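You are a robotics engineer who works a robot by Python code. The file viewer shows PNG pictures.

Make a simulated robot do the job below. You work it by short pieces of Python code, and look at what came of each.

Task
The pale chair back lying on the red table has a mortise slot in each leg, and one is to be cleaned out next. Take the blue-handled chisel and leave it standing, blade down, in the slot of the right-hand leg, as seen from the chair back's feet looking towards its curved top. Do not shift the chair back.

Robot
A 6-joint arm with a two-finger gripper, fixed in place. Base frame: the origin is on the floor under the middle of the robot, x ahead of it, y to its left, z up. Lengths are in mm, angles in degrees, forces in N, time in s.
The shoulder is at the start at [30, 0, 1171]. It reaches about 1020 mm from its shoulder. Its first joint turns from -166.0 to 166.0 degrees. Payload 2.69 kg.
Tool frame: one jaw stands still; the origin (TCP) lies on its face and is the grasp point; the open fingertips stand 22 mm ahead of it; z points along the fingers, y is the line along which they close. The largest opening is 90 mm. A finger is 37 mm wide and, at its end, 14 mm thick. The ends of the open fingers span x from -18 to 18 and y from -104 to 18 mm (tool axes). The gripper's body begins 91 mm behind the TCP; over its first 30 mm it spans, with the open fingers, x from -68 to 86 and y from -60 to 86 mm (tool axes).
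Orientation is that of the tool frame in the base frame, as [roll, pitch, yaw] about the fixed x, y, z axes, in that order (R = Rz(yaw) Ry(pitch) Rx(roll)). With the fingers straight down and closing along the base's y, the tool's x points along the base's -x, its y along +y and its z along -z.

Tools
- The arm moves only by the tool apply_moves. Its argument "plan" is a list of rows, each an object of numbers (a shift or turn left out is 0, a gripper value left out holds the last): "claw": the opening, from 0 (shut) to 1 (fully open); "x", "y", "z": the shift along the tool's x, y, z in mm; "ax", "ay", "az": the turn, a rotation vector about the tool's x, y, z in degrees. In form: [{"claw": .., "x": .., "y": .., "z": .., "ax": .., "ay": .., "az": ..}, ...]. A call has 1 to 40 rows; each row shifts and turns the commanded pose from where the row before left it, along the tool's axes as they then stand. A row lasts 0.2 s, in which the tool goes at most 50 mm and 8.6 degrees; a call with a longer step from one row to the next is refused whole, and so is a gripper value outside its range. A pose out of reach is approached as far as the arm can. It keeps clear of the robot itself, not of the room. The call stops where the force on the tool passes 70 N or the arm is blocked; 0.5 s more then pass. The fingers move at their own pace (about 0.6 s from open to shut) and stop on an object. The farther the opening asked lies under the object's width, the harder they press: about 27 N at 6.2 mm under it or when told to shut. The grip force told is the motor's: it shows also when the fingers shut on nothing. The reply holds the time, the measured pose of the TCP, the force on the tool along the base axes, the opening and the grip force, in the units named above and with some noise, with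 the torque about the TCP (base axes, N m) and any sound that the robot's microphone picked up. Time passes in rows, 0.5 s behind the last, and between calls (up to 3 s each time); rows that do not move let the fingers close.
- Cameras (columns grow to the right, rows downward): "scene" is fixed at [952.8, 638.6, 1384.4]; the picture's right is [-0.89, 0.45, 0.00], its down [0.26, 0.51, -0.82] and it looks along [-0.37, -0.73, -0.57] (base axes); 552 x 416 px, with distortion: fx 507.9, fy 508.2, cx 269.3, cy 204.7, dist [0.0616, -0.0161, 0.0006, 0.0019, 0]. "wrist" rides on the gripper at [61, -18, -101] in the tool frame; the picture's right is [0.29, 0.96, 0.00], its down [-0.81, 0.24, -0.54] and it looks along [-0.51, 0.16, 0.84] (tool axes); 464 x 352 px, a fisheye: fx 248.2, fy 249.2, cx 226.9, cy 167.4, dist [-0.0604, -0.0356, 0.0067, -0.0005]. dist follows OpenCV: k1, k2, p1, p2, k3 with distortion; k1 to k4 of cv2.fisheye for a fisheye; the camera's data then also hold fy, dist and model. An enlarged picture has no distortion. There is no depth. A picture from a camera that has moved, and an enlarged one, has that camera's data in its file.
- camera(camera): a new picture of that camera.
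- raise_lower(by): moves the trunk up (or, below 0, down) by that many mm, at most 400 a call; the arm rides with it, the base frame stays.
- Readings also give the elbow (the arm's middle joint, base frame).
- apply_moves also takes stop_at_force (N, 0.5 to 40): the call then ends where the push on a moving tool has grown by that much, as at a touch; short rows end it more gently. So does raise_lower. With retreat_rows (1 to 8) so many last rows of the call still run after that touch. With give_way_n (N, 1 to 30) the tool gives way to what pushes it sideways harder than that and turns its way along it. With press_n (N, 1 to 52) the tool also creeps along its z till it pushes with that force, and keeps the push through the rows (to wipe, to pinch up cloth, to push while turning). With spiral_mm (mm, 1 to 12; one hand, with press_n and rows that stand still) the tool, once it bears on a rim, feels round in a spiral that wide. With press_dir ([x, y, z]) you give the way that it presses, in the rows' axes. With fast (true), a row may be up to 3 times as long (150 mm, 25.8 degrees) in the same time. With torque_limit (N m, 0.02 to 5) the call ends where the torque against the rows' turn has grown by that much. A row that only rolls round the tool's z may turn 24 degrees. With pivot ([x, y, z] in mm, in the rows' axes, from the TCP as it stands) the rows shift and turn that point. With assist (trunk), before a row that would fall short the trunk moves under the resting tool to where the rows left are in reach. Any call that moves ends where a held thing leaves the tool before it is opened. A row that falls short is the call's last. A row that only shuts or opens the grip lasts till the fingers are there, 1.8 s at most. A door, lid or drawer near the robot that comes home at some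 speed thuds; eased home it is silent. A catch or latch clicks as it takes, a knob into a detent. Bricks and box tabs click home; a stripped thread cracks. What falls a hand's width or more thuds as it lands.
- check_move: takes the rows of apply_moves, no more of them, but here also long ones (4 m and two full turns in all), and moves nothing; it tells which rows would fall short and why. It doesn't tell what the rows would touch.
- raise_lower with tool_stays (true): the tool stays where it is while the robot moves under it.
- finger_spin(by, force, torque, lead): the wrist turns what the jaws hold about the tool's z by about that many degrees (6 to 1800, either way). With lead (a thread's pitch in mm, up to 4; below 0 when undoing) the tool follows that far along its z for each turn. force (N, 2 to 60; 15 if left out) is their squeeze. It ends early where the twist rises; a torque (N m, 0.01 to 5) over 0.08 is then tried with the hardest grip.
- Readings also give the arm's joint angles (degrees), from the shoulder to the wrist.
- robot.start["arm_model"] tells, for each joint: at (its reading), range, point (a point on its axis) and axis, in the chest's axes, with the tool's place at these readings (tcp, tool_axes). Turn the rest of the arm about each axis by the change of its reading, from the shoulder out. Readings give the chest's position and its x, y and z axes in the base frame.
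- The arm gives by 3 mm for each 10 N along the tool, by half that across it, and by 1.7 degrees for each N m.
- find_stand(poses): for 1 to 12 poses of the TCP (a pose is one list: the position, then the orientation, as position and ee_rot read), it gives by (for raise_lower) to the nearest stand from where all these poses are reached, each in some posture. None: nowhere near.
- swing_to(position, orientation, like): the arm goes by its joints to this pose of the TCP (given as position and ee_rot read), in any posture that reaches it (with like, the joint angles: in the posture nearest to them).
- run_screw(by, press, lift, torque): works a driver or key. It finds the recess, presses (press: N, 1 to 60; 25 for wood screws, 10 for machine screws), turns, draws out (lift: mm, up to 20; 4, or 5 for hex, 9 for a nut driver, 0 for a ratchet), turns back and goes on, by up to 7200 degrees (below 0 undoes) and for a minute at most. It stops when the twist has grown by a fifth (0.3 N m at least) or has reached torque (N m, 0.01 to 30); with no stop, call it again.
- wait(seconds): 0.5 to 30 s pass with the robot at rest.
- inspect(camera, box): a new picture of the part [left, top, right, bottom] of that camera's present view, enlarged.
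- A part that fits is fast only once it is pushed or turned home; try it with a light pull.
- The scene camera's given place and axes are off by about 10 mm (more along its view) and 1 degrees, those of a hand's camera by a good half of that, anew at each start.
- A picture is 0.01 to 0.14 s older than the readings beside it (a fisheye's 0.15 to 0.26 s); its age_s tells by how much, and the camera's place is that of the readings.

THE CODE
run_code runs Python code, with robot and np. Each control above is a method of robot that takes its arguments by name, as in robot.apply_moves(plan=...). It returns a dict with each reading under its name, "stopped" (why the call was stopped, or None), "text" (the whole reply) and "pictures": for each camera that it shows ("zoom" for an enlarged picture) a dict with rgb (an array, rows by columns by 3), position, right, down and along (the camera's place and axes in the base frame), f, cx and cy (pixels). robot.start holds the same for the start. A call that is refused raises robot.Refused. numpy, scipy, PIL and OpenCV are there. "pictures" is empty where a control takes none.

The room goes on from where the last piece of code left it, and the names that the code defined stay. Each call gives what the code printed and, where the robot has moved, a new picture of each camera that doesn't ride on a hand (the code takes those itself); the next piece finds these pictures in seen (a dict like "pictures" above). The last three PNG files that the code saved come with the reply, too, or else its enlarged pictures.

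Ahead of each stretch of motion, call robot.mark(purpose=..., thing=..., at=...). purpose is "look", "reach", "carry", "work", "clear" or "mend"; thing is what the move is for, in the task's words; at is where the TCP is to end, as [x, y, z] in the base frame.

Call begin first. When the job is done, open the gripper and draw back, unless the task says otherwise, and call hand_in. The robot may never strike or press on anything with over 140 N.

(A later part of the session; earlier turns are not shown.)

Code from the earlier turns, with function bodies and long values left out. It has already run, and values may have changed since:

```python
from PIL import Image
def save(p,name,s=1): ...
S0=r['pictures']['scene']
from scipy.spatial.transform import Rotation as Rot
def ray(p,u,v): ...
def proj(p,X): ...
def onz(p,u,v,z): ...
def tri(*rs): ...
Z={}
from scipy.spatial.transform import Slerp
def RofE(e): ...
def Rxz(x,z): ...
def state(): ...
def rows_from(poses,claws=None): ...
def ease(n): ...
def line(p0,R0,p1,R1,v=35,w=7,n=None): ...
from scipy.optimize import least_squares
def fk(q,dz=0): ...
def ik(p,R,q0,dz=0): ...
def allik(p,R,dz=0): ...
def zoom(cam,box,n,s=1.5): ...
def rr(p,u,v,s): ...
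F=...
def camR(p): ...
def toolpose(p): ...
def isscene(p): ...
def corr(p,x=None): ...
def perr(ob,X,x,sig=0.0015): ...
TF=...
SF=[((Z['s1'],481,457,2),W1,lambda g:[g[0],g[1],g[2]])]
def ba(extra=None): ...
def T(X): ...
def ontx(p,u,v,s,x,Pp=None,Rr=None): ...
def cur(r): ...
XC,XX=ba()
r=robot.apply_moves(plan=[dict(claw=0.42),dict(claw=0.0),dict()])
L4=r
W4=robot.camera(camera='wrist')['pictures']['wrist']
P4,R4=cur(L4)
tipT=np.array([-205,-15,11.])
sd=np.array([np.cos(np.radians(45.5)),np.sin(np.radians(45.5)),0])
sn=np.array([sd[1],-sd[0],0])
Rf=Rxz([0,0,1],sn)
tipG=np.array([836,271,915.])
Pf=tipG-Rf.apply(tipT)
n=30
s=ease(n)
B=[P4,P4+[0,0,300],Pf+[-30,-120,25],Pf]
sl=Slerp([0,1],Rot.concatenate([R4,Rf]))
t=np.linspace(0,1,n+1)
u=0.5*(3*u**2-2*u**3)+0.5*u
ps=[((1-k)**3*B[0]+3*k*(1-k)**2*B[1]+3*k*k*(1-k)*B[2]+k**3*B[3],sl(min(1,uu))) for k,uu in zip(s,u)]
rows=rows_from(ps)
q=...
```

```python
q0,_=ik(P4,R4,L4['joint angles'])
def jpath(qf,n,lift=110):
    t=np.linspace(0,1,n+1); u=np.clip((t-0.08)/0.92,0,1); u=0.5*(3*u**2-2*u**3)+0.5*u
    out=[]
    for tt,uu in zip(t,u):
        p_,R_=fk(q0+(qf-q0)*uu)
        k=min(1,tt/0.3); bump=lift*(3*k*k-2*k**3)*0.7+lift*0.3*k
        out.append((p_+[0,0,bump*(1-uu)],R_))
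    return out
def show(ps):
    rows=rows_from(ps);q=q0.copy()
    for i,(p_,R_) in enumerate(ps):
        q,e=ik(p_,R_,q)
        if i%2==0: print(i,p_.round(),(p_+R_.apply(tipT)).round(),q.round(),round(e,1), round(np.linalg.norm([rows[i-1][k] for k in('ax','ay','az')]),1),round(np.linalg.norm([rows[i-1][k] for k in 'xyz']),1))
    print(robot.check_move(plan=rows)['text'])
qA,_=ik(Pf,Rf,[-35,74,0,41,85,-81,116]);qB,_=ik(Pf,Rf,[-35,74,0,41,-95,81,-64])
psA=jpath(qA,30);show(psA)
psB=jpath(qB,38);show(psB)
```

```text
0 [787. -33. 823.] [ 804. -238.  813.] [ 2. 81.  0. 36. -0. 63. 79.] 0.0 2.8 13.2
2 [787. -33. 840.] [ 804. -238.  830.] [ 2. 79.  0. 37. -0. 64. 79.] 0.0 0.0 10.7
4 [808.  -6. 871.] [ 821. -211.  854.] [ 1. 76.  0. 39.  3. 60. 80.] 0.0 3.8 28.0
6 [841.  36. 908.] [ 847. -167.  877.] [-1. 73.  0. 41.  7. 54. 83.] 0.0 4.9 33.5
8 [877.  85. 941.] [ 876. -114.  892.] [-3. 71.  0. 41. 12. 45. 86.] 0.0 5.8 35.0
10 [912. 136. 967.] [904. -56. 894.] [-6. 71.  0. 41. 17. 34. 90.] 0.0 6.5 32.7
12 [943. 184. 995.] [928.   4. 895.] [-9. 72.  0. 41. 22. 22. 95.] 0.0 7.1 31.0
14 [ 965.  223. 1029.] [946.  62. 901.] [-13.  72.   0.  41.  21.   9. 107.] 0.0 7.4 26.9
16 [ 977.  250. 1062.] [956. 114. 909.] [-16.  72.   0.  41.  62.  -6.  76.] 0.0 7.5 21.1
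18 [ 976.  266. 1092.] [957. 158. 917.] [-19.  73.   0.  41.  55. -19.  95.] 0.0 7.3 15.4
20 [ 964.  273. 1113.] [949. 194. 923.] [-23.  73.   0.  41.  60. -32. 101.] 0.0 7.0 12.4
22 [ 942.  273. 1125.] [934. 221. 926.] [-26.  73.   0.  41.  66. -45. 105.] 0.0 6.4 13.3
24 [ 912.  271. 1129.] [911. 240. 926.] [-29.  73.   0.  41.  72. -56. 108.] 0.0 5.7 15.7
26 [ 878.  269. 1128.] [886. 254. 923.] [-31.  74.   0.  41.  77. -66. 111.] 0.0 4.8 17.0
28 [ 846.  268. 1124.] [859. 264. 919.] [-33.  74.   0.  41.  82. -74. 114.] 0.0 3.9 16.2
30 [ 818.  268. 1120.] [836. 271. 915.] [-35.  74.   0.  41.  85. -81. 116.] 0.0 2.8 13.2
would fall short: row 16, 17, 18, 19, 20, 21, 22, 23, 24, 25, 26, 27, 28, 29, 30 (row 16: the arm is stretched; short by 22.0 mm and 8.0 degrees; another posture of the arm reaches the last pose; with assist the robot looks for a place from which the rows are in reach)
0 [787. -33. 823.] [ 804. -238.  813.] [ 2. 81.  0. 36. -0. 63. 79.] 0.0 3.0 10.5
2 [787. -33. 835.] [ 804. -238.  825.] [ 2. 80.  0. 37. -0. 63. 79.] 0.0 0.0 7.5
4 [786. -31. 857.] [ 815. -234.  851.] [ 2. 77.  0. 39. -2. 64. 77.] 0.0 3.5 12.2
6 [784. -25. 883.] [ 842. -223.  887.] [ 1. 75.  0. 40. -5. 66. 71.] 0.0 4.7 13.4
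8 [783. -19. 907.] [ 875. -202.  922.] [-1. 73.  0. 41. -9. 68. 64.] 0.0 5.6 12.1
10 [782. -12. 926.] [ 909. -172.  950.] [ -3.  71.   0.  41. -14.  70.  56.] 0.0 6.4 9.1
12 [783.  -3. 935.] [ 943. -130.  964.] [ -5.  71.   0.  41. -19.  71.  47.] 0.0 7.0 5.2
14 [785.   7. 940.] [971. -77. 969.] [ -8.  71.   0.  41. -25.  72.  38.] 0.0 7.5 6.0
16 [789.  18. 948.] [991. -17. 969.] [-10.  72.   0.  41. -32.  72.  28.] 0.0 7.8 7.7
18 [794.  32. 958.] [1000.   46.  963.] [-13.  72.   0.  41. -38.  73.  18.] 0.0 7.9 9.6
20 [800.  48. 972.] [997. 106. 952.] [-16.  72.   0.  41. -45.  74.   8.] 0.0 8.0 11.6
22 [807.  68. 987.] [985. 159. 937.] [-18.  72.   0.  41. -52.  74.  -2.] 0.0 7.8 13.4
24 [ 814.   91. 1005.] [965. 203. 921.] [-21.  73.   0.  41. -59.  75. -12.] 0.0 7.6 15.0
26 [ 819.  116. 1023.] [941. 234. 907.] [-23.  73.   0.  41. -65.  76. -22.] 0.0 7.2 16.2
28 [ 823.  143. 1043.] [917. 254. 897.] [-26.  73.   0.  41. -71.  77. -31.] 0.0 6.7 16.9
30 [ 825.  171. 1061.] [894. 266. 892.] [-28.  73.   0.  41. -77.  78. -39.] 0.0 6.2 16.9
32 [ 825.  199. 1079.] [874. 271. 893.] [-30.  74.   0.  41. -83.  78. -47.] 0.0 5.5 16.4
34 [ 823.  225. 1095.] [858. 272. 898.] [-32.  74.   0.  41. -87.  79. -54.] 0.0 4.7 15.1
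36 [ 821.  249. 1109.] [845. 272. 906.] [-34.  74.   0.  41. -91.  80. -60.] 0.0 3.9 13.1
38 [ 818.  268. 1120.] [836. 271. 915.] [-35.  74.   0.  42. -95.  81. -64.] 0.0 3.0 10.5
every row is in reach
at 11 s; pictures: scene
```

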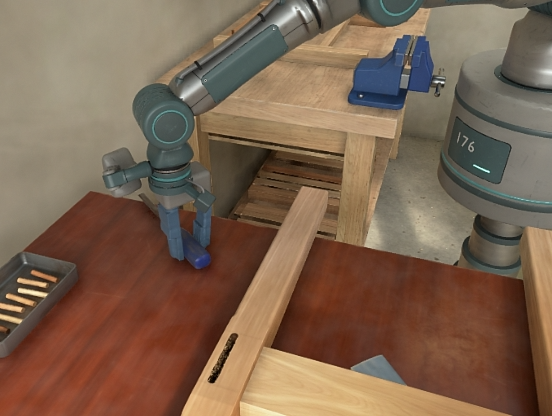

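```python
tipG=np.array([836,271,925.]); Pf=tipG-Rf.apply(tipT); qB,_=ik(Pf,Rf,qB)
psB=jpath(qB,37,lift=105)
tz=np.array([(p_+R_.apply(tipT))[2] for p_,R_ in psB]); im=int(tz.argmax())
new=[]
for i,(p_,R_) in enumerate(psB):
    if i>im:
        k=(i-im)/(len(psB)-1-im); want=tz[im]+(925-tz[im])*(3*k*k-2*k**3); p_=p_+[0,0,want-tz[i]]
    new.append((p_,R_))
psB=new; show(psB)
rows=rows_from(psB)
print(robot.check_move(plan=rows+[dict(x=-95),dict(z=-70),dict(z=-40,x=60)])['text'])
```

```text
0 [787. -33. 823.] [ 804. -238.  813.] [ 2. 81.  0. 36. -0. 63. 79.] 0.0 3.1 9.4
2 [787. -33. 835.] [ 804. -238.  825.] [ 2. 80.  0. 37. -0. 63. 79.] 0.0 0.0 7.5
4 [786. -30. 857.] [ 816. -234.  851.] [ 2. 77.  0. 39. -2. 64. 76.] 0.0 3.8 12.3
6 [784. -25. 883.] [ 845. -221.  888.] [ 0. 75.  0. 40. -5. 66. 70.] 0.0 4.9 13.4
8 [783. -18. 907.] [ 879. -200.  923.] [ -1.  73.   0.  41. -10.  68.  63.] 0.0 5.9 12.1
10 [783. -10. 925.] [ 915. -166.  950.] [ -3.  72.   0.  41. -15.  70.  55.] 0.0 6.7 9.0
12 [784.  -2. 934.] [ 949. -121.  964.] [ -6.  71.   0.  41. -20.  71.  46.] 0.0 7.3 5.3
14 [787.   9. 940.] [976. -65. 969.] [ -8.  72.   0.  41. -27.  72.  36.] 0.0 7.8 6.7
16 [791.  21. 951.] [995.  -3. 969.] [-11.  72.   0.  41. -33.  72.  26.] 0.0 8.1 9.0
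18 [797.  36. 968.] [1001.   62.  967.] [-14.  72.   0.  41. -40.  73.  15.] 0.0 8.2 12.5
20 [803.  54. 991.] [995. 123. 964.] [-16.  71.   0.  41. -47.  74.   4.] 0.0 8.2 15.8
22 [ 810.   75. 1019.] [980. 175. 959.] [-19.  70.   0.  41. -53.  75.  -7.] 0.0 8.0 18.2
24 [ 816.   99. 1047.] [958. 215. 953.] [-22.  70.   0.  41. -60.  76. -18.] 0.0 7.7 19.2
26 [ 821.  126. 1074.] [933. 243. 947.] [-24.  70.   0.  42. -67.  77. -28.] 0.0 7.3 19.0
28 [ 825.  154. 1096.] [908. 260. 941.] [-27.  69.   0.  42. -73.  78. -37.] 0.0 6.7 17.8
30 [ 826.  183. 1113.] [886. 269. 936.] [-29.  70.   0.  42. -79.  78. -46.] 0.0 6.1 16.2
32 [ 825.  211. 1123.] [867. 272. 931.] [-31.  71.   0.  42. -84.  79. -52.] 0.0 5.3 14.5
34 [ 823.  237. 1128.] [852. 272. 927.] [-33.  72.   0.  42. -89.  80. -58.] 0.0 4.5 12.7
36 [ 819.  259. 1130.] [840. 271. 925.] [-34.  73.   0.  42. -93.  80. -63.] 0.0 3.6 10.7
every row is in reach
every row is in reach
at 11 s; pictures: scene
```

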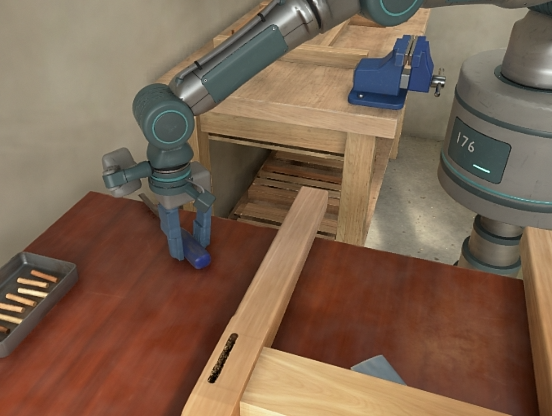

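```python
robot.mark(purpose='carry',thing='blue-handled chisel',at=[float(v) for v in Pf])
r=robot.apply_moves(plan=rows); print(r['text']); L5=r
W5=robot.camera(camera='wrist')['pictures']['wrist']; save(W5,'w5.png',2)
zoom('scene',[160,290,280,400],'s5',2)
zoom('wrist',[135,255,215,345],'t5',2)
```

```text
time_s: 15.7
position: [810.0, 77.9, 1021.7]
ee_rot: [-130.8, -19.2, -143.0]
force: [-0.2, 0.0, -0.8]
ft_torque: [-0.02, 0.01, 0.03]
width: 0.0
gripper_force: 20.6
joint angles: [-19.5, 68.1, 0.0, 45.4, -54.7, 74.3, -6.5]
elbow: [401.1, 131.3, 1286.1]
joints allow a turn about the tool's z of: [180.0, -160.0]
trunk travel left (down, up): [-240.0, 300.0]
chest position: [4.8, 1.5, 1170.6]
chest axes: [[1.0, -0.0001, -0.0043], [0.0001, 1.0, -0.0011], [0.0043, 0.0011, 1.0]]
heard: thud
stopped in row 23: the held thing left the tool; the commanded pose is now the measured one
s5 (417, 552, 3) 1952.9 464.8 -326.5 [ 952.8  638.6 1384.4]
t5 (464, 464, 3) 714.1 439.3 -264.8 [ 747.1  111.  1117.3]
at 16 s; pictures: scene, w5.png, z_s5.png, z_t5.png
```

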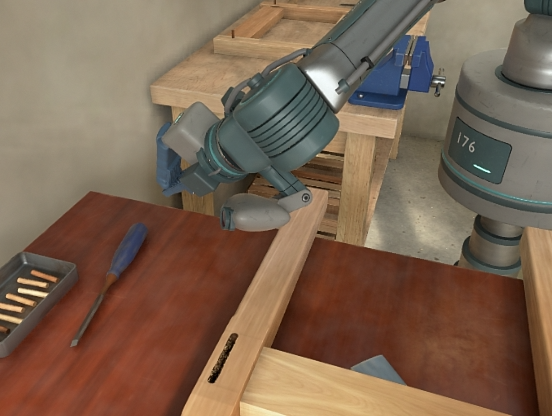

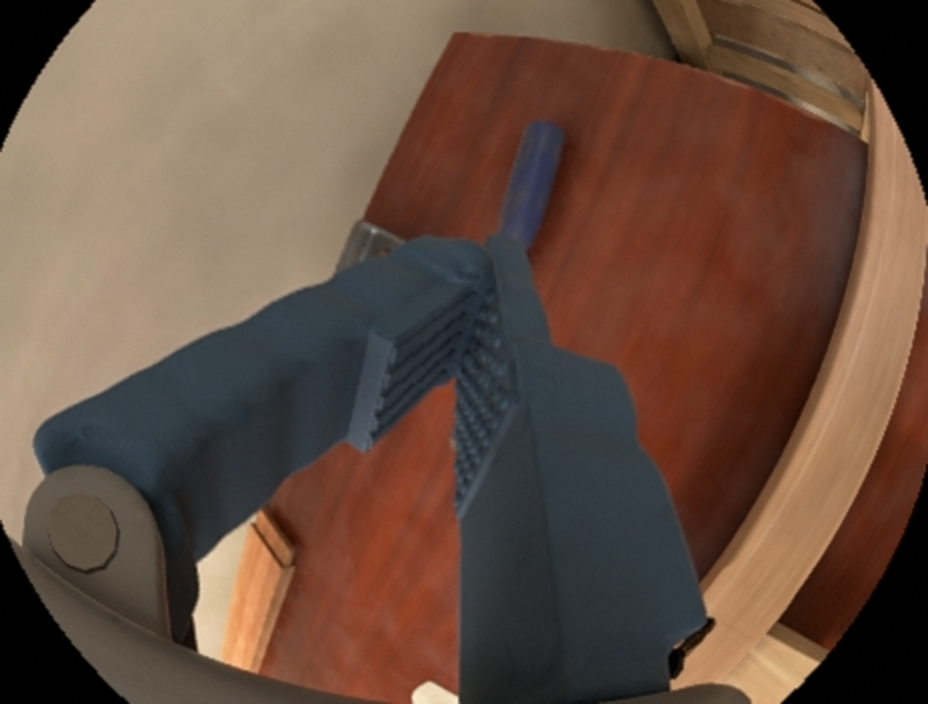

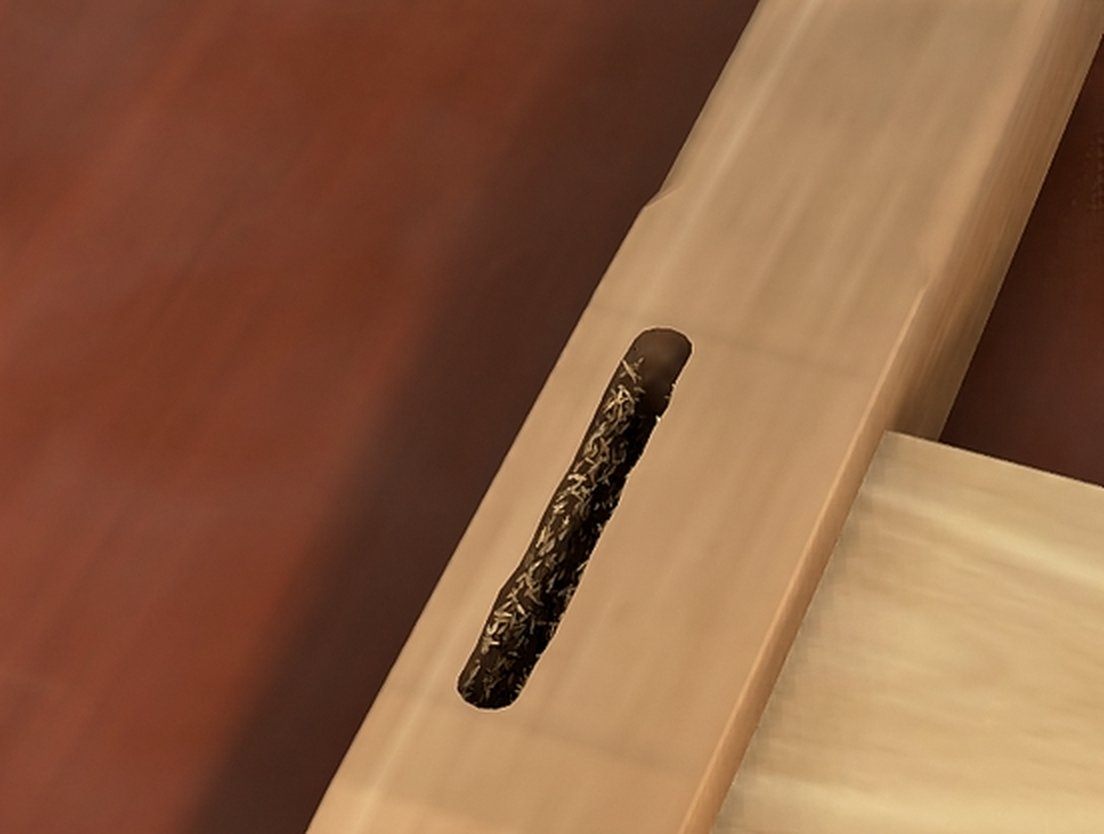

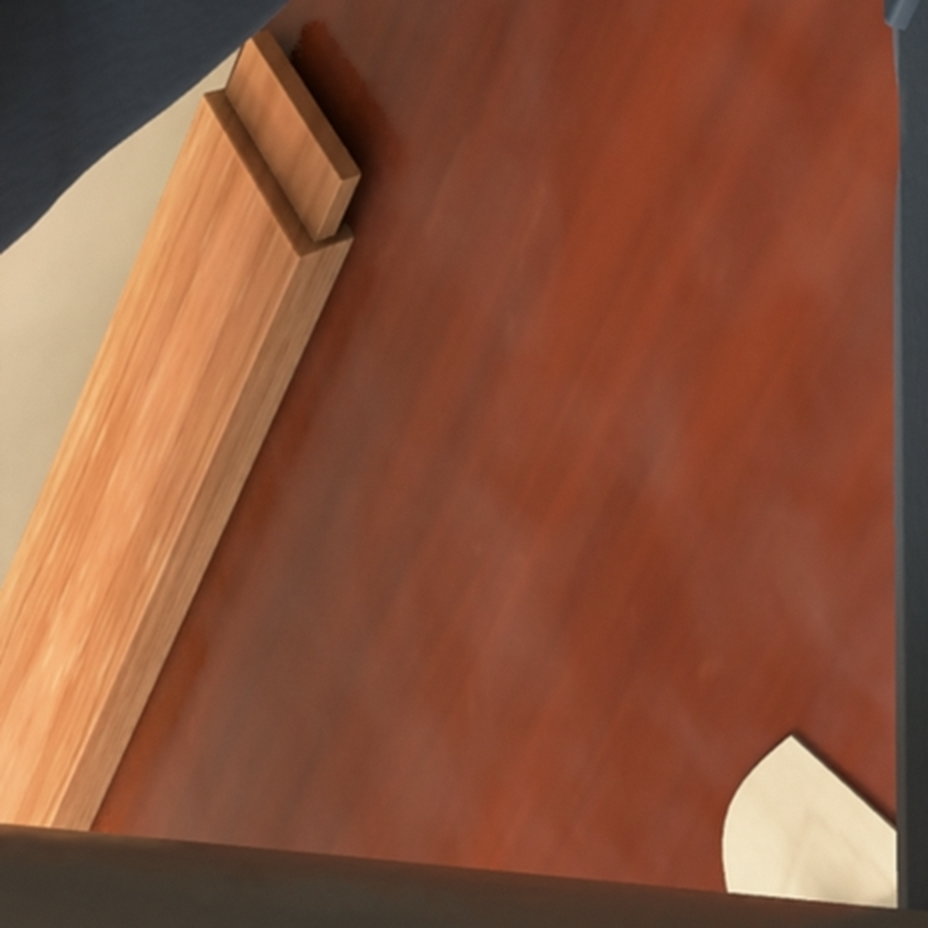

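```python
S5=robot.camera(camera='scene')['pictures']['scene']
zoom('scene',[60,215,160,355],'c5',2)
zoom('scene',[95,215,160,300],'h5',2)
zoom('wrist',[215,10,325,135],'w5h',2)
```

```text
c5 (417, 552, 3) 1525.1 750.7 -30.6 [ 952.8  638.6 1384.4]
h5 (417, 552, 3) 2505.7 972.4 -50.6 [ 952.8  638.6 1384.4]
w5h (464, 464, 3) 650.5 78.9 549.1 [ 747.1  111.  1117.3]
at 16 s; pictures: z_c5.png, z_h5.png, z_w5h.png
```

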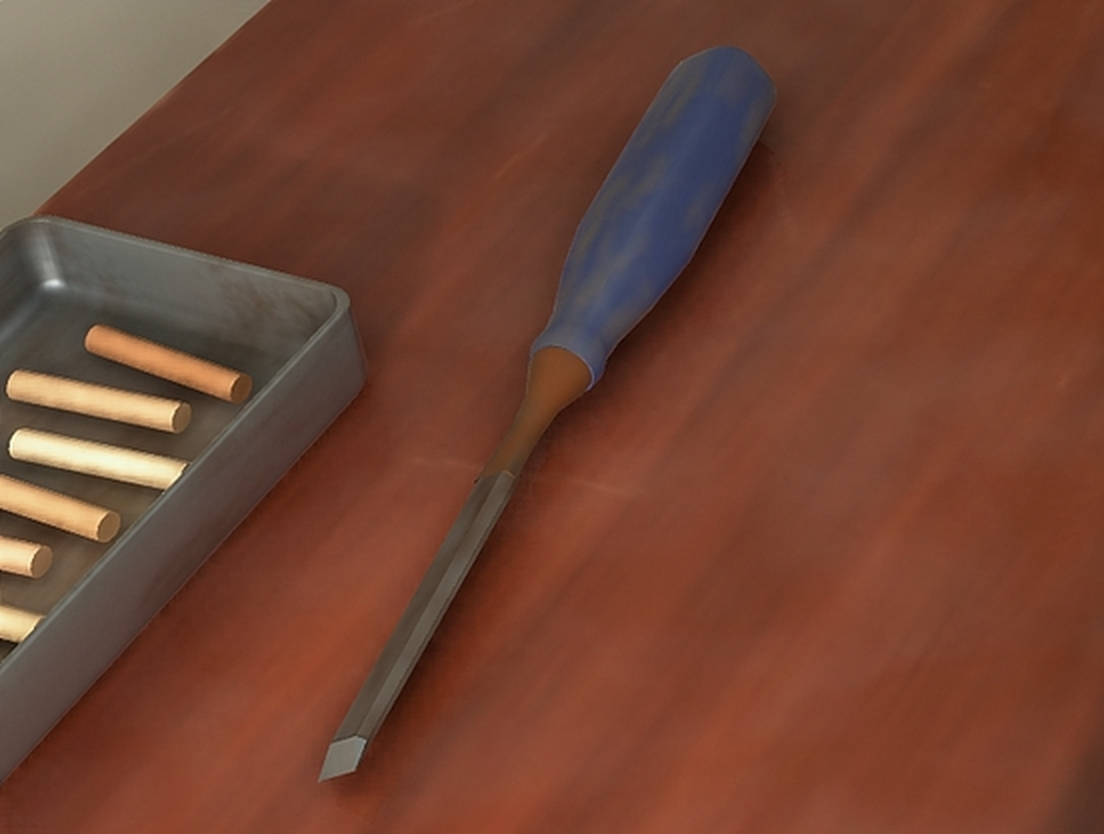

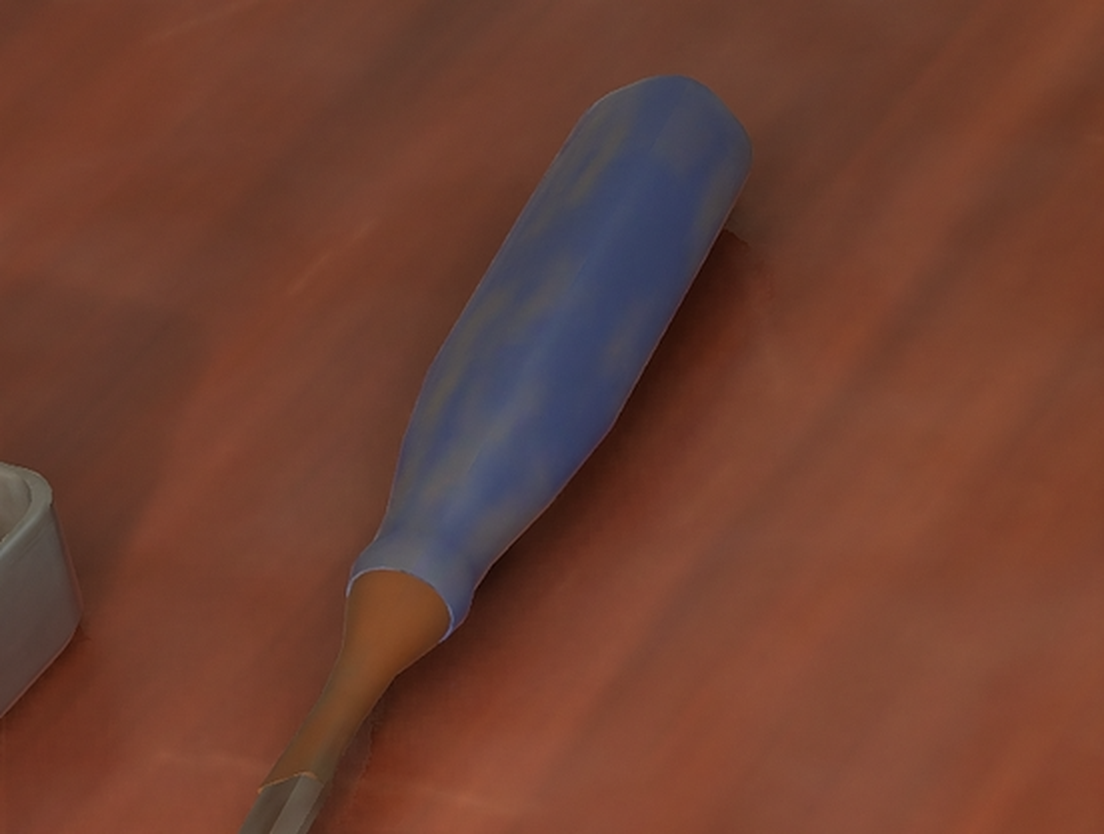

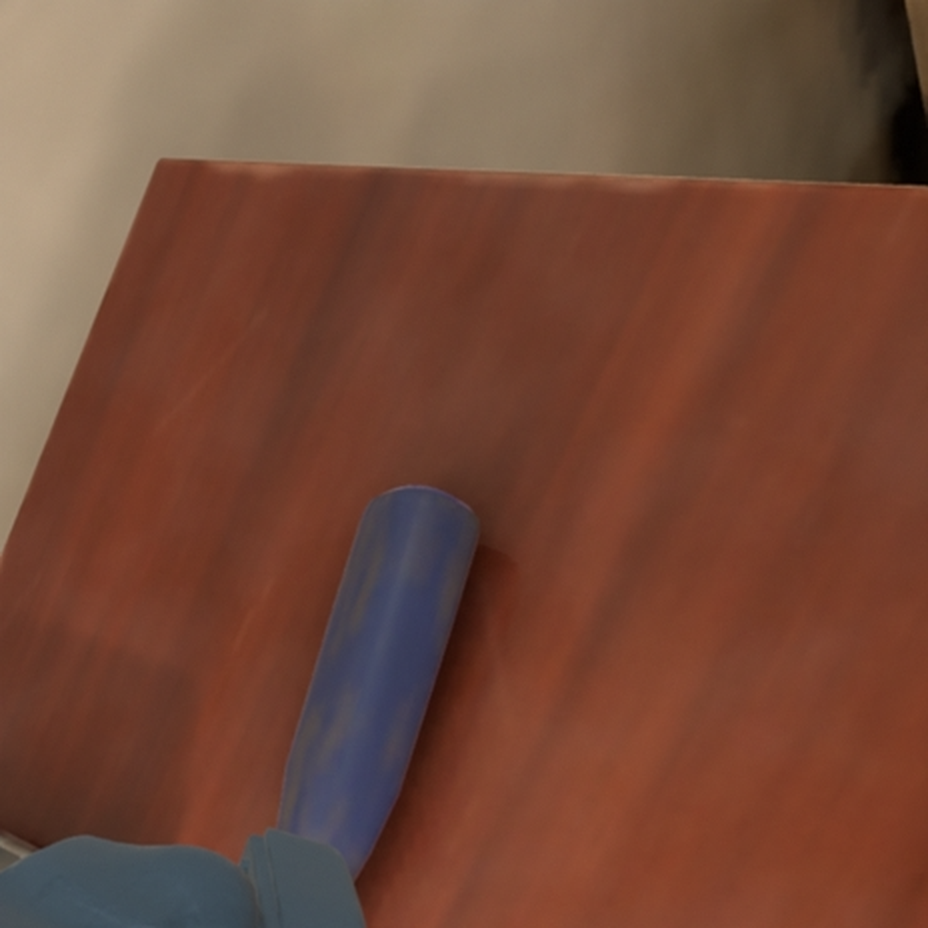

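```python
zoom('scene',[60,285,120,355],'b5',2)
zoom('scene',[0,245,90,365],'trays5',2)
d=np.abs(S5['rgb'].astype(int)-S0['rgb'].astype(int)).clip(0,60)*4
Image.fromarray(d.astype(np.uint8)).resize((1104,832)).save('diff.png')
```

```text
b5 (417, 552, 3) 3053.7 1344.8 -477.3 [ 952.8  638.6 1384.4]
trays5 (417, 552, 3) 1785.9 981.5 -139.4 [ 952.8  638.6 1384.4]
at 16 s; pictures: z_b5.png, z_trays5.png, diff.png
```

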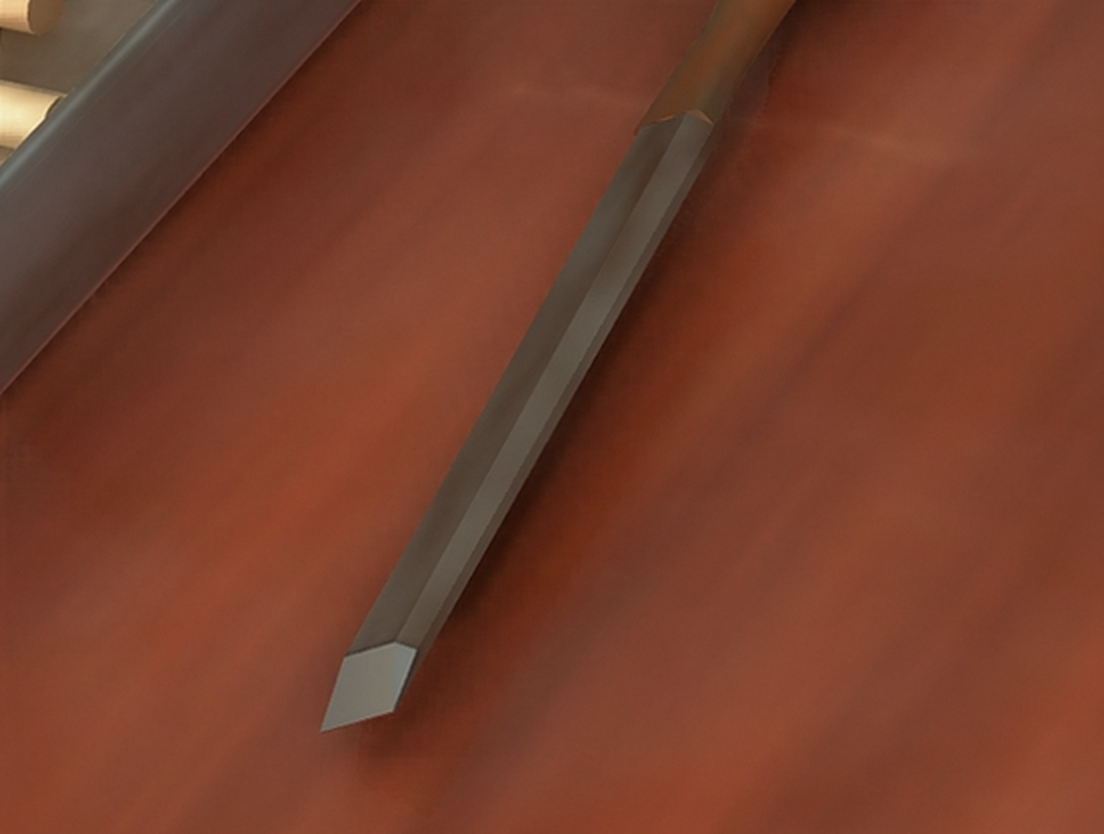

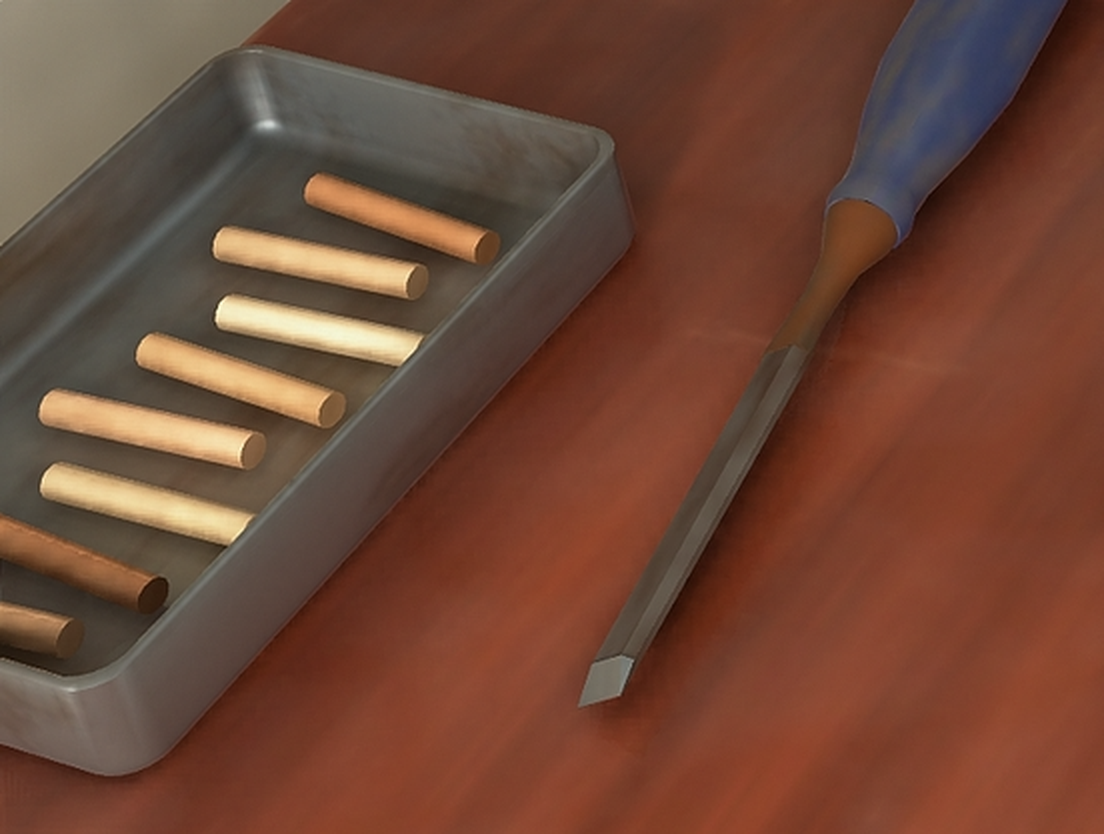

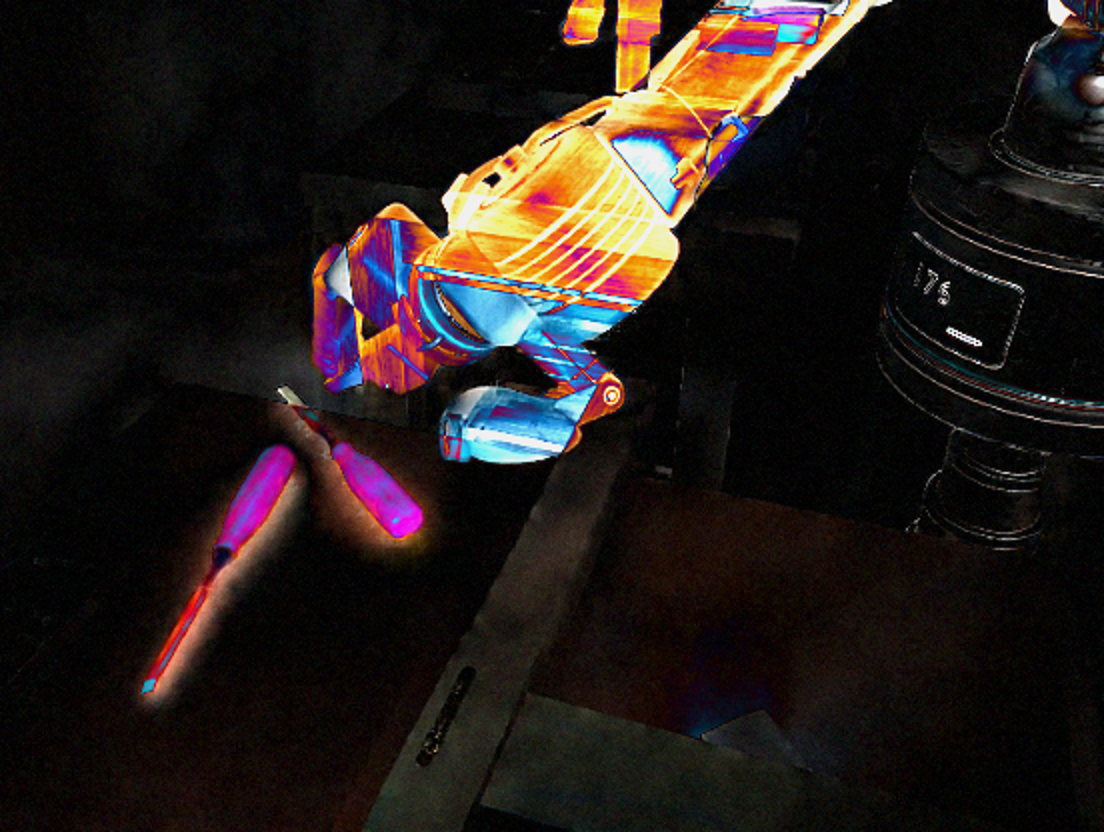

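```python
ST={}
def skey(p): return tuple(np.round(p['position'],0))
SE={}
def corr(p,x=None,se=None):
    x=XC if x is None else x; se=SE if se is None else se
    e=np.array(x[0:6]) if isscene(p) else x[6:12]+se.get(skey(p),np.zeros(6))
    M=camR(p);M2=M@Rot.from_rotvec(np.radians(e[3:])).as_matrix()
    q=dict(p);q['position']=p['position']+M@e[:3];q['right'],q['down'],q['along']=M2.T;return q
def toolpose2(p,se=None): return toolpose(corr(p,np.zeros(12),se))
def perr(ob,X,x,se,sig=0.001):
    p,u,v,s=ob[:4];q=corr(p,x,se);o,d=rr(q,u,v,s);e=X-o;e/=np.linalg.norm(e)
    return np.cross(d,e)/np.hypot(sig,0.7/p['f'])
def ba(extra=None,verbose=True):
    keys=list(F);X0=np.array([tri(*[rr(*o[:4]) for o in F[k]])[0] for k in keys])
    sts=sorted({skey(o[0]) for k in keys for o in F[k] if not isscene(o[0])}|{skey(w) for _,w,_ in SF}); ns=len(sts)
    def un(v): return v[:12],v[12:16],dict(zip(sts,v[16:16+6*ns].reshape(-1,6))),v[16+6*ns:].reshape(-1,3)
    def res(v):
        x,g,se,X=un(v)
        out=[x/np.array([7,7,12,.7,.7,.7,4,4,5,.4,.4,.4]),(g-[17,.8,21.5,-45])/[1.2,.6,.7,30]]
        for e in se.values(): out.append(e/[.8,.8,.8,.2,.2,.2])
        for k,Xi in zip(keys,X):
            for o in F[k]: out.append(perr(o,Xi,x,se))
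        for o,fn in TF:
            pt,Rt=toolpose2(o[0],se);out.append(perr(o,pt+Rt.apply(fn(g)),x,se,0.003))
        for o,w,fn in SF:
            pt,Rt=toolpose2(w,se);out.append(perr(o,pt+Rt.apply(fn(g)),x,se))
        if extra: out.append(extra(dict(zip(keys,X)),x))
        return np.concatenate(out)
    s=least_squares(res,np.r_[np.zeros(12),17,.8,21.5,-45,np.zeros(6*ns),X0.ravel()],loss='soft_l1',x_scale='jac',max_nfev=25)
    x,g,se,X=un(s.x);X=dict(zip(keys,X))
    print('cost',s.cost,'x',x.round(2),'g',g.round(1))
    if verbose:
        for k in se: print(k,se[k].round(2))
        for k in keys: print(k,X[k].round(1),[round(float(np.linalg.norm(perr(o,X[k],x,se))),1) for o in F[k]])
    return x,se,X
F['buttTop']=F['buttTop'][:2]
F['corner'].append((Z['w5h'],160,158,2))
SF.append(((Z['s4'],544,618,2),W4,lambda g:[g[0],g[1],g[2]]))
def extra(X,x):
    dz=np.array([X[k][2] for k in ('d1','d2','d4','d5','d7','d8')])
    return np.r_[(X['corner'][2]-799.5)/1.2,(dz-dz.mean())/0.5,(dz.mean()-807)/1.5]
XC,SE,XX=ba(extra)
b5=corr(Z['b5']);h5=corr(Z['h5']);w5=corr(Z['w5h'])
print('butt top',tri(rr(h5,672,75,2),rr(w5,420,487,2)))
for z in (806,810,814,818): print(z,onz(b5,321/2,731/2,z).round(1),onz(b5,393/2,712/2,z).round(1),onz(b5,675/2,127/2,z).round(1),onz(h5,402/2,612/2,z).round(1),onz(h5,668/2,135/2,z).round(1),onz(w5,422/2,515/2,z).round(1))
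```

```text
cost 17.80789665336122 x [ 0.81  4.24 -0.64 -0.19 -0.07 -0.29 -2.66  1.85 -2.   -0.12 -0.43  0.08] g [ 15.2   0.9  21.4 -46.7]
(np.float64(373.0), np.float64(-224.0), np.float64(1185.0)) [-0.04 -0.29  0.05  0.21 -0.03 -0.07]
(np.float64(747.0), np.float64(111.0), np.float64(1117.0)) [ 0.05  0.14  0.1  -0.11  0.03  0.02]
(np.float64(760.0), np.float64(25.0), np.float64(922.0)) [ 0.02  0.04  0.   -0.01  0.    0.  ]
(np.float64(762.0), np.float64(26.0), np.float64(934.0)) [-0.14  1.76 -0.35 -0.53 -0.09 -0.04]
(np.float64(768.0), np.float64(22.0), np.float64(1018.0)) [ 0.22 -0.6   0.05  0.19  0.01  0.12]
tipA [ 797.4 -238.3  810.6] [1.0, 0.3, 0.6]
tipB [ 809.4 -235.9  810.7] [1.1, 0.6, 0.1]
shA [ 783.  -147.6  812.7] [0.8, 0.5, 1.1, 0.4]
shB [ 794.9 -144.1  813.8] [0.9, 1.0, 0.7, 0.8]
corner [ 889.4 -308.3  798.9] [0.8, 0.3, 0.6, 0.4, 0.2]
d1 [986.2 -49.6 807.9] [0.2, 0.4]
d2 [1002.   -45.   807.9] [0.2, 0.3]
d4 [1023.9  -12.   807.8] [0.3, 0.4]
d5 [1040.5   -6.5  807.8] [0.1, 0.2]
d7 [1063.    27.3  807.9] [0.3, 0.2]
d8 [1079.    32.2  807.9] [0.1, 0.1]
footA [516.5 -86.2 831.9] [0.1, 0.3]
footB [478.7 -50.2 833.7] [0.1, 0.2]
slotA [794.8 229.2 871.6] [0.0, 0.0]
slotB [849.1 284.8 872.1] [0.6, 0.1]
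bev [ 802.3 -229.8  813.3] [0.7, 0.1, 0.1, 1.4]
buttTop [762.   19.2 826.5] [0.4, 1.7]
butt top (array([ 831.7, -117.2,  824.8]), [1.8, 1.8])
806 [989.1  94.8 806. ] [981.   95.7 806. ] [931.6  13.3 806. ] [907.  -19.4 806. ] [ 834.  -127.1  806. ] [ 837.1 -121.5  806. ]
810 [988.8  98.6 810. ] [980.9  99.5 810. ] [931.8  17.6 810. ] [907.4 -14.8 810. ] [ 834.8 -121.8  810. ] [ 836.  -118.5  810. ]
814 [988.6 102.4 814. ] [980.7 103.3 814. ] [932.  22. 814.] [907.7 -10.2 814. ] [ 835.7 -116.4  814. ] [ 834.8 -115.5  814. ]
818 [988.3 106.2 818. ] [980.5 107.1 818. ] [932.1  26.4 818. ] [908.   -5.6 818. ] [ 836.5 -111.1  818. ] [ 833.7 -112.6  818. ]
at 16 s; pictures: none, as the robot has not moved
```

```python
P5,R5=cur(L5)
av=np.array([0.574,0.819,0]);av/=np.linalg.norm(av); butt=np.array([835.3,-116,814.5])
Sc=corr(S0)
# table front edge
e1=onz(Sc,90,191,799.5);e2=onz(Sc,522,279,799.5);e3=onz(w5,925/2,186/2,799.5);e0=XX['corner']
print(e0,e1,e2,e3); ed=(e2-e0);ed[2]=0;ed/=np.linalg.norm(ed);en=np.array([ed[1],-ed[0],0]);print(ed,en,(e3-e0)@en,(butt-e0)@en)
# bench edge: two views
for z in (800,850,900): print('bench',onz(Sc,151,86,z).round(),onz(Sc,397,119,z).round(),((onz(Sc,151,86,z)-e0)@en).round(),((onz(Sc,397,119,z)-e0)@en).round())
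def gpose(phi,th,s,gap=3):
    R_=Rxz(-av,[0,0,-1])
    R_=Rot.from_rotvec(np.radians(th)*av)*R_*Rot.from_rotvec([0,-np.radians(phi),0])
    yh=np.array([-av[1],av[0],0])
    p=butt+av*s+yh*(16.5+gap)-R_.apply([14.5,0,7])
    p[2]=801.5-R_.apply([18.5,0,22])[2]
    return p,R_
for phi in (15,20,25,30):
  for th in (0,5):
    p,R_=gpose(phi,th,18)
    o=[ik(p,R_,[10,80,0,35,0,60,-45],dz) for dz in (0,-40,-120)]
    print(phi,th,p.round(),R_.apply([0,0,1]).round(2),'ridge',(p+R_.apply([14.5,-35,9.4]))[2].round(1),[(q.round().tolist(),round(e,1)) for q,e in o])
```

```text
[ 889.44786951 -308.34311556  798.88211795] [ 890.28977868 -305.59127158  799.5       ] [306.34581981 271.93060876 799.5       ] [ 708.45638155 -129.88678073  799.5       ]
[-0.70882376  0.70538562  0.        ] [0.70538562 0.70882376 0.        ] -1.1747034046009834 98.14224161035283
bench [ 623. -798.  800.] [ 110. -298.  800.] -535.0 -542.0
bench [ 651. -674.  850.] [ 183. -217.  850.] -427.0 -434.0
bench [ 680. -550.  900.] [ 255. -136.  900.] -319.0 -325.0
15 0 [837. -80. 828.] [ 0.15  0.21 -0.97] ridge 814.7 [([10.0, 93.0, 0.0, 12.0, 14.0, 69.0, -69.0], np.float64(5.8)), ([10.0, 90.0, 0.0, 12.0, 14.0, 72.0, -68.0], np.float64(2.0)), ([10.0, 81.0, 0.0, 17.0, 14.0, 75.0, -67.0], np.float64(0.0))]
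15 5 [837. -81. 827.] [ 0.08  0.26 -0.96] ridge 811.6 [([10.0, 93.0, 0.0, 12.0, 16.0, 72.0, -69.0], np.float64(20.7)), ([10.0, 90.0, 0.0, 12.0, 16.0, 75.0, -68.0], np.float64(16.9)), ([10.0, 84.0, 0.0, 12.0, 16.0, 81.0, -66.0], np.float64(14.1))]
20 0 [836. -81. 829.] [ 0.2   0.28 -0.94] ridge 814.7 [([11.0, 91.0, 0.0, 16.0, 20.0, 66.0, -73.0], np.float64(0.0)), ([11.0, 84.0, 0.0, 25.0, 20.0, 64.0, -74.0], np.float64(0.0)), ([11.0, 76.0, 0.0, 30.0, 20.0, 67.0, -72.0], np.float64(0.0))]
20 5 [837. -81. 828.] [ 0.13  0.33 -0.94] ridge 811.6 [([12.0, 93.0, 0.0, 12.0, 21.0, 71.0, -72.0], np.float64(14.4)), ([12.0, 90.0, 0.0, 12.0, 21.0, 74.0, -71.0], np.float64(10.4)), ([12.0, 85.0, 0.0, 12.0, 21.0, 80.0, -68.0], np.float64(7.1))]
25 0 [836. -82. 829.] [ 0.24  0.35 -0.91] ridge 814.6 [([12.0, 86.0, 0.0, 27.0, 27.0, 59.0, -80.0], np.float64(0.0)), ([12.0, 81.0, 0.0, 32.0, 27.0, 60.0, -80.0], np.float64(0.0)), ([12.0, 73.0, 0.0, 36.0, 26.0, 63.0, -78.0], np.float64(0.0))]
25 5 [836. -82. 829.] [ 0.18  0.39 -0.9 ] ridge 811.5 [([13.0, 94.0, 0.0, 12.0, 26.0, 70.0, -75.0], np.float64(8.8)), ([13.0, 91.0, 0.0, 12.0, 26.0, 73.0, -73.0], np.float64(4.4)), ([13.0, 85.0, 0.0, 12.0, 25.0, 79.0, -71.0], np.float64(0.6))]
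30 0 [835. -83. 830.] [ 0.29  0.41 -0.87] ridge 814.4 [([14.0, 85.0, 0.0, 32.0, 34.0, 56.0, -86.0], np.float64(0.0)), ([14.0, 80.0, 0.0, 37.0, 34.0, 57.0, -86.0], np.float64(0.0)), ([14.0, 72.0, 0.0, 41.0, 32.0, 60.0, -83.0], np.float64(0.0))]
30 5 [836. -83. 830.] [ 0.23  0.45 -0.86] ridge 811.3 [([14.0, 94.0, 0.0, 12.0, 32.0, 70.0, -78.0], np.float64(3.8)), ([14.0, 89.0, 0.0, 18.0, 32.0, 70.0, -78.0], np.float64(0.0)), ([14.0, 78.0, 0.0, 27.0, 32.0, 71.0, -77.0], np.float64(0.0))]
at 16 s; pictures: none, as the robot has not moved
```

```python
Pd,Rd=gpose(24,3,18,gap=4)
Ppre=Pd+[0,0,105]
print(Pd,ik(Ppre,Rd,[10,80,0,35,20,60,-70]),ik(Pd,Rd,[10,80,0,35,20,60,-70],-90))
ps=line(P5,R5,Ppre,Rd); rows=rows_from(ps,[min(0.62,0.2*(i+1)) for i in range(len(ps))]); print(len(rows))
print(robot.check_move(plan=rows)['text'])
for p_,R_ in ps[::2]: print((p_+R_.apply([0,150,-110])).round())
```

```text
[835.33856167 -81.34739518 829.08477211] (array([ 12.45574348,  79.31414521,   0.        ,  25.42394573,
        24.77163225,  70.09015456, -74.2723508 ]), np.float64(8.29534742453519e-13)) (array([ 12.45578118,  80.74202694,   0.        ,  24.74731522,
        24.88802426,  69.40832847, -74.60855981]), np.float64(5.531462144741324e-13))
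13
every row is in reach
[690. 214. 982.]
[688. 198. 992.]
[ 685.  168. 1006.]
[ 684.  125. 1022.]
[ 684.   73. 1034.]
[ 687.   20. 1041.]
[ 690.  -22. 1042.]
at 16 s; pictures: scene
```

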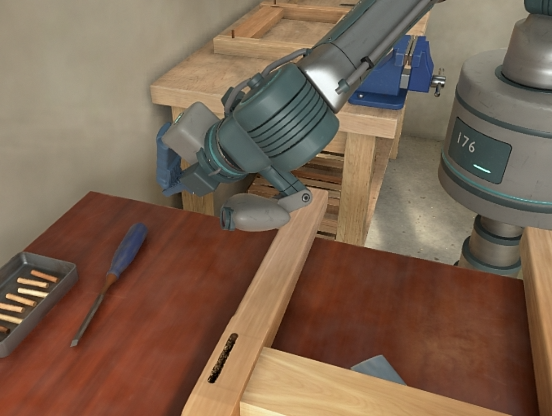

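```python
robot.mark(purpose='mend',thing='blue-handled chisel',at=[float(v) for v in Pd])
r=robot.apply_moves(plan=rows); print(r['text']); L6=r
W6=robot.camera(camera='wrist')['pictures']['wrist']; save(W6,'w6.png',2)
zoom('wrist',[140,0,290,200],'h6',2)
```

```text
time_s: 19.4
position: [835.7, -81.9, 935.6]
ee_rot: [176.4, 23.9, -126.4]
force: [-0.9, -0.2, -1.1]
ft_torque: [0.04, -0.01, -0.02]
width: 55.7
gripper_force: 0.1
joint angles: [12.5, 76.3, 0.0, 30.9, 25.4, 67.9, -75.6]
elbow: [423.4, -83.8, 1227.0]
joints allow a turn about the tool's z of: [240.0, -90.0]
trunk travel left (down, up): [-240.0, 300.0]
chest position: [5.5, -0.5, 1171.0]
chest axes: [[1.0, 0.0, -0.0045], [0.0001, 1.0, 0.0008], [0.0045, -0.0008, 1.0]]
h6 (464, 464, 3) 442.4 263.5 402.5 [ 798.1 -173.8 1002. ]
at 19 s; pictures: scene, w6.png, z_h6.png
```

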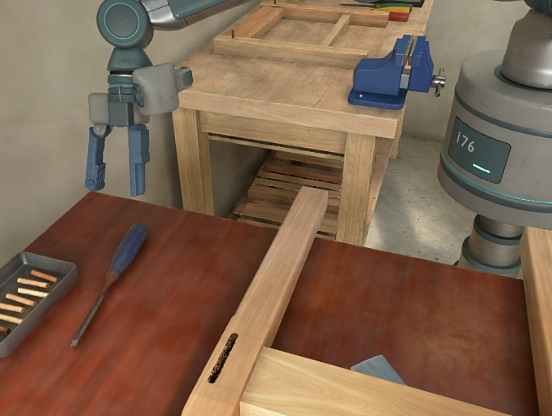

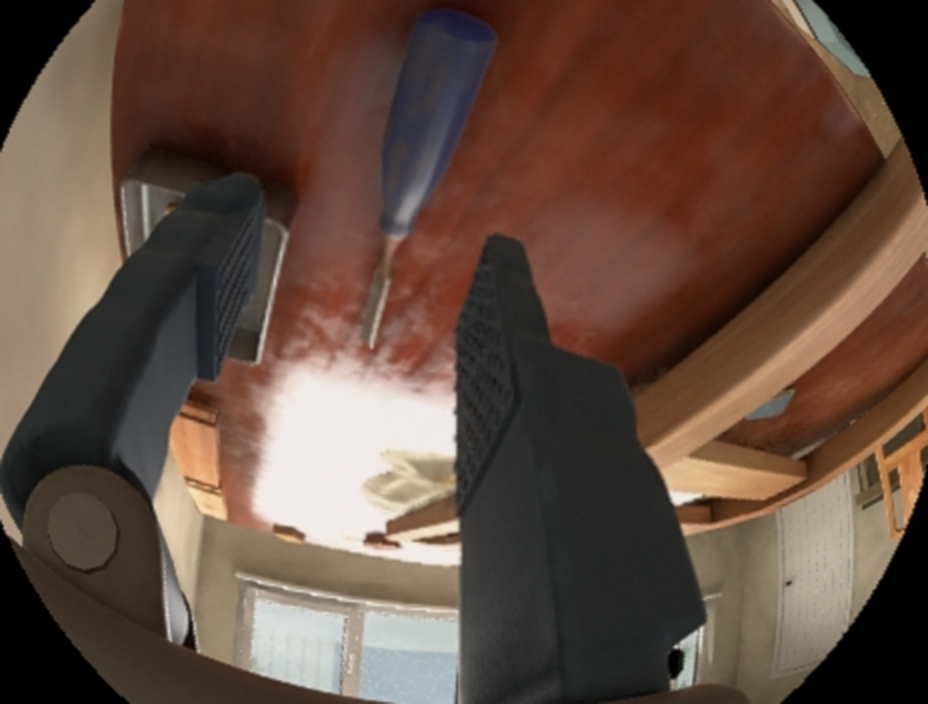

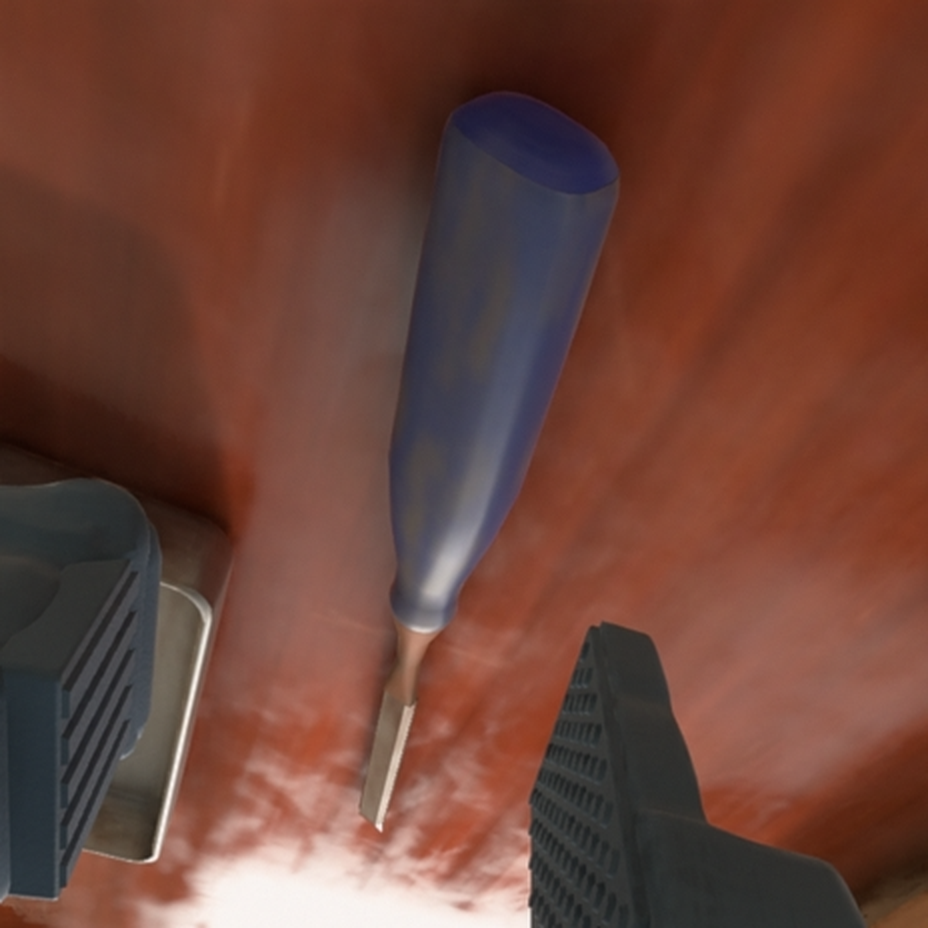

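```python
h6=corr(Z['h6']);P6,R6=cur(L6)
print('butt',tri(rr(h6,534,143,2),rr(h5,668,135,2)),onz(h6,534/2,143/2,814.5))
print('tip hi',tri(rr(h6,382,833,2),rr(b5,393,712,2)),'tip lo',tri(rr(h6,359,815,2),rr(b5,321,731,2)))
yh=np.array([-av[1],av[0],0])
for uv,z in [((447,122),812),((620,185),817),((389,455),812),((517,497),817),((391,605),813),((458,610),814)]:
    X=onz(h6,uv[0]/2,uv[1]/2,z);print(X.round(1),round((X-butt)@av,1),round((X-butt)@yh,1))
zoom('scene',[70,120,165,205],'s6',2)
```

```text
butt (array([ 835.1, -115.1,  814.9]), [0.8, 0.8]) [ 834.29840482 -114.73467251  814.5       ]
tip hi (array([980.7, 100.8, 811.4]), [0.2, 0.2]) tip lo (array([989.1,  94. , 805.2]), [0.0, 0.0])
[ 848.8 -122.2  812. ] 2.7 -14.6
[ 820.9 -104.1  817. ] 1.4 18.6
[891.6 -62.9 812. ] 75.8 -15.7
[863.5 -45.1 817. ] 74.2 17.5
[914.3 -17.6 813. ] 125.9 -8.3
[895.3 -11.  814. ] 120.5 11.2
s6 (417, 552, 3) 2500.9 1019.4 415.5 [ 952.8  638.6 1384.4]
at 19 s; pictures: z_s6.png
```

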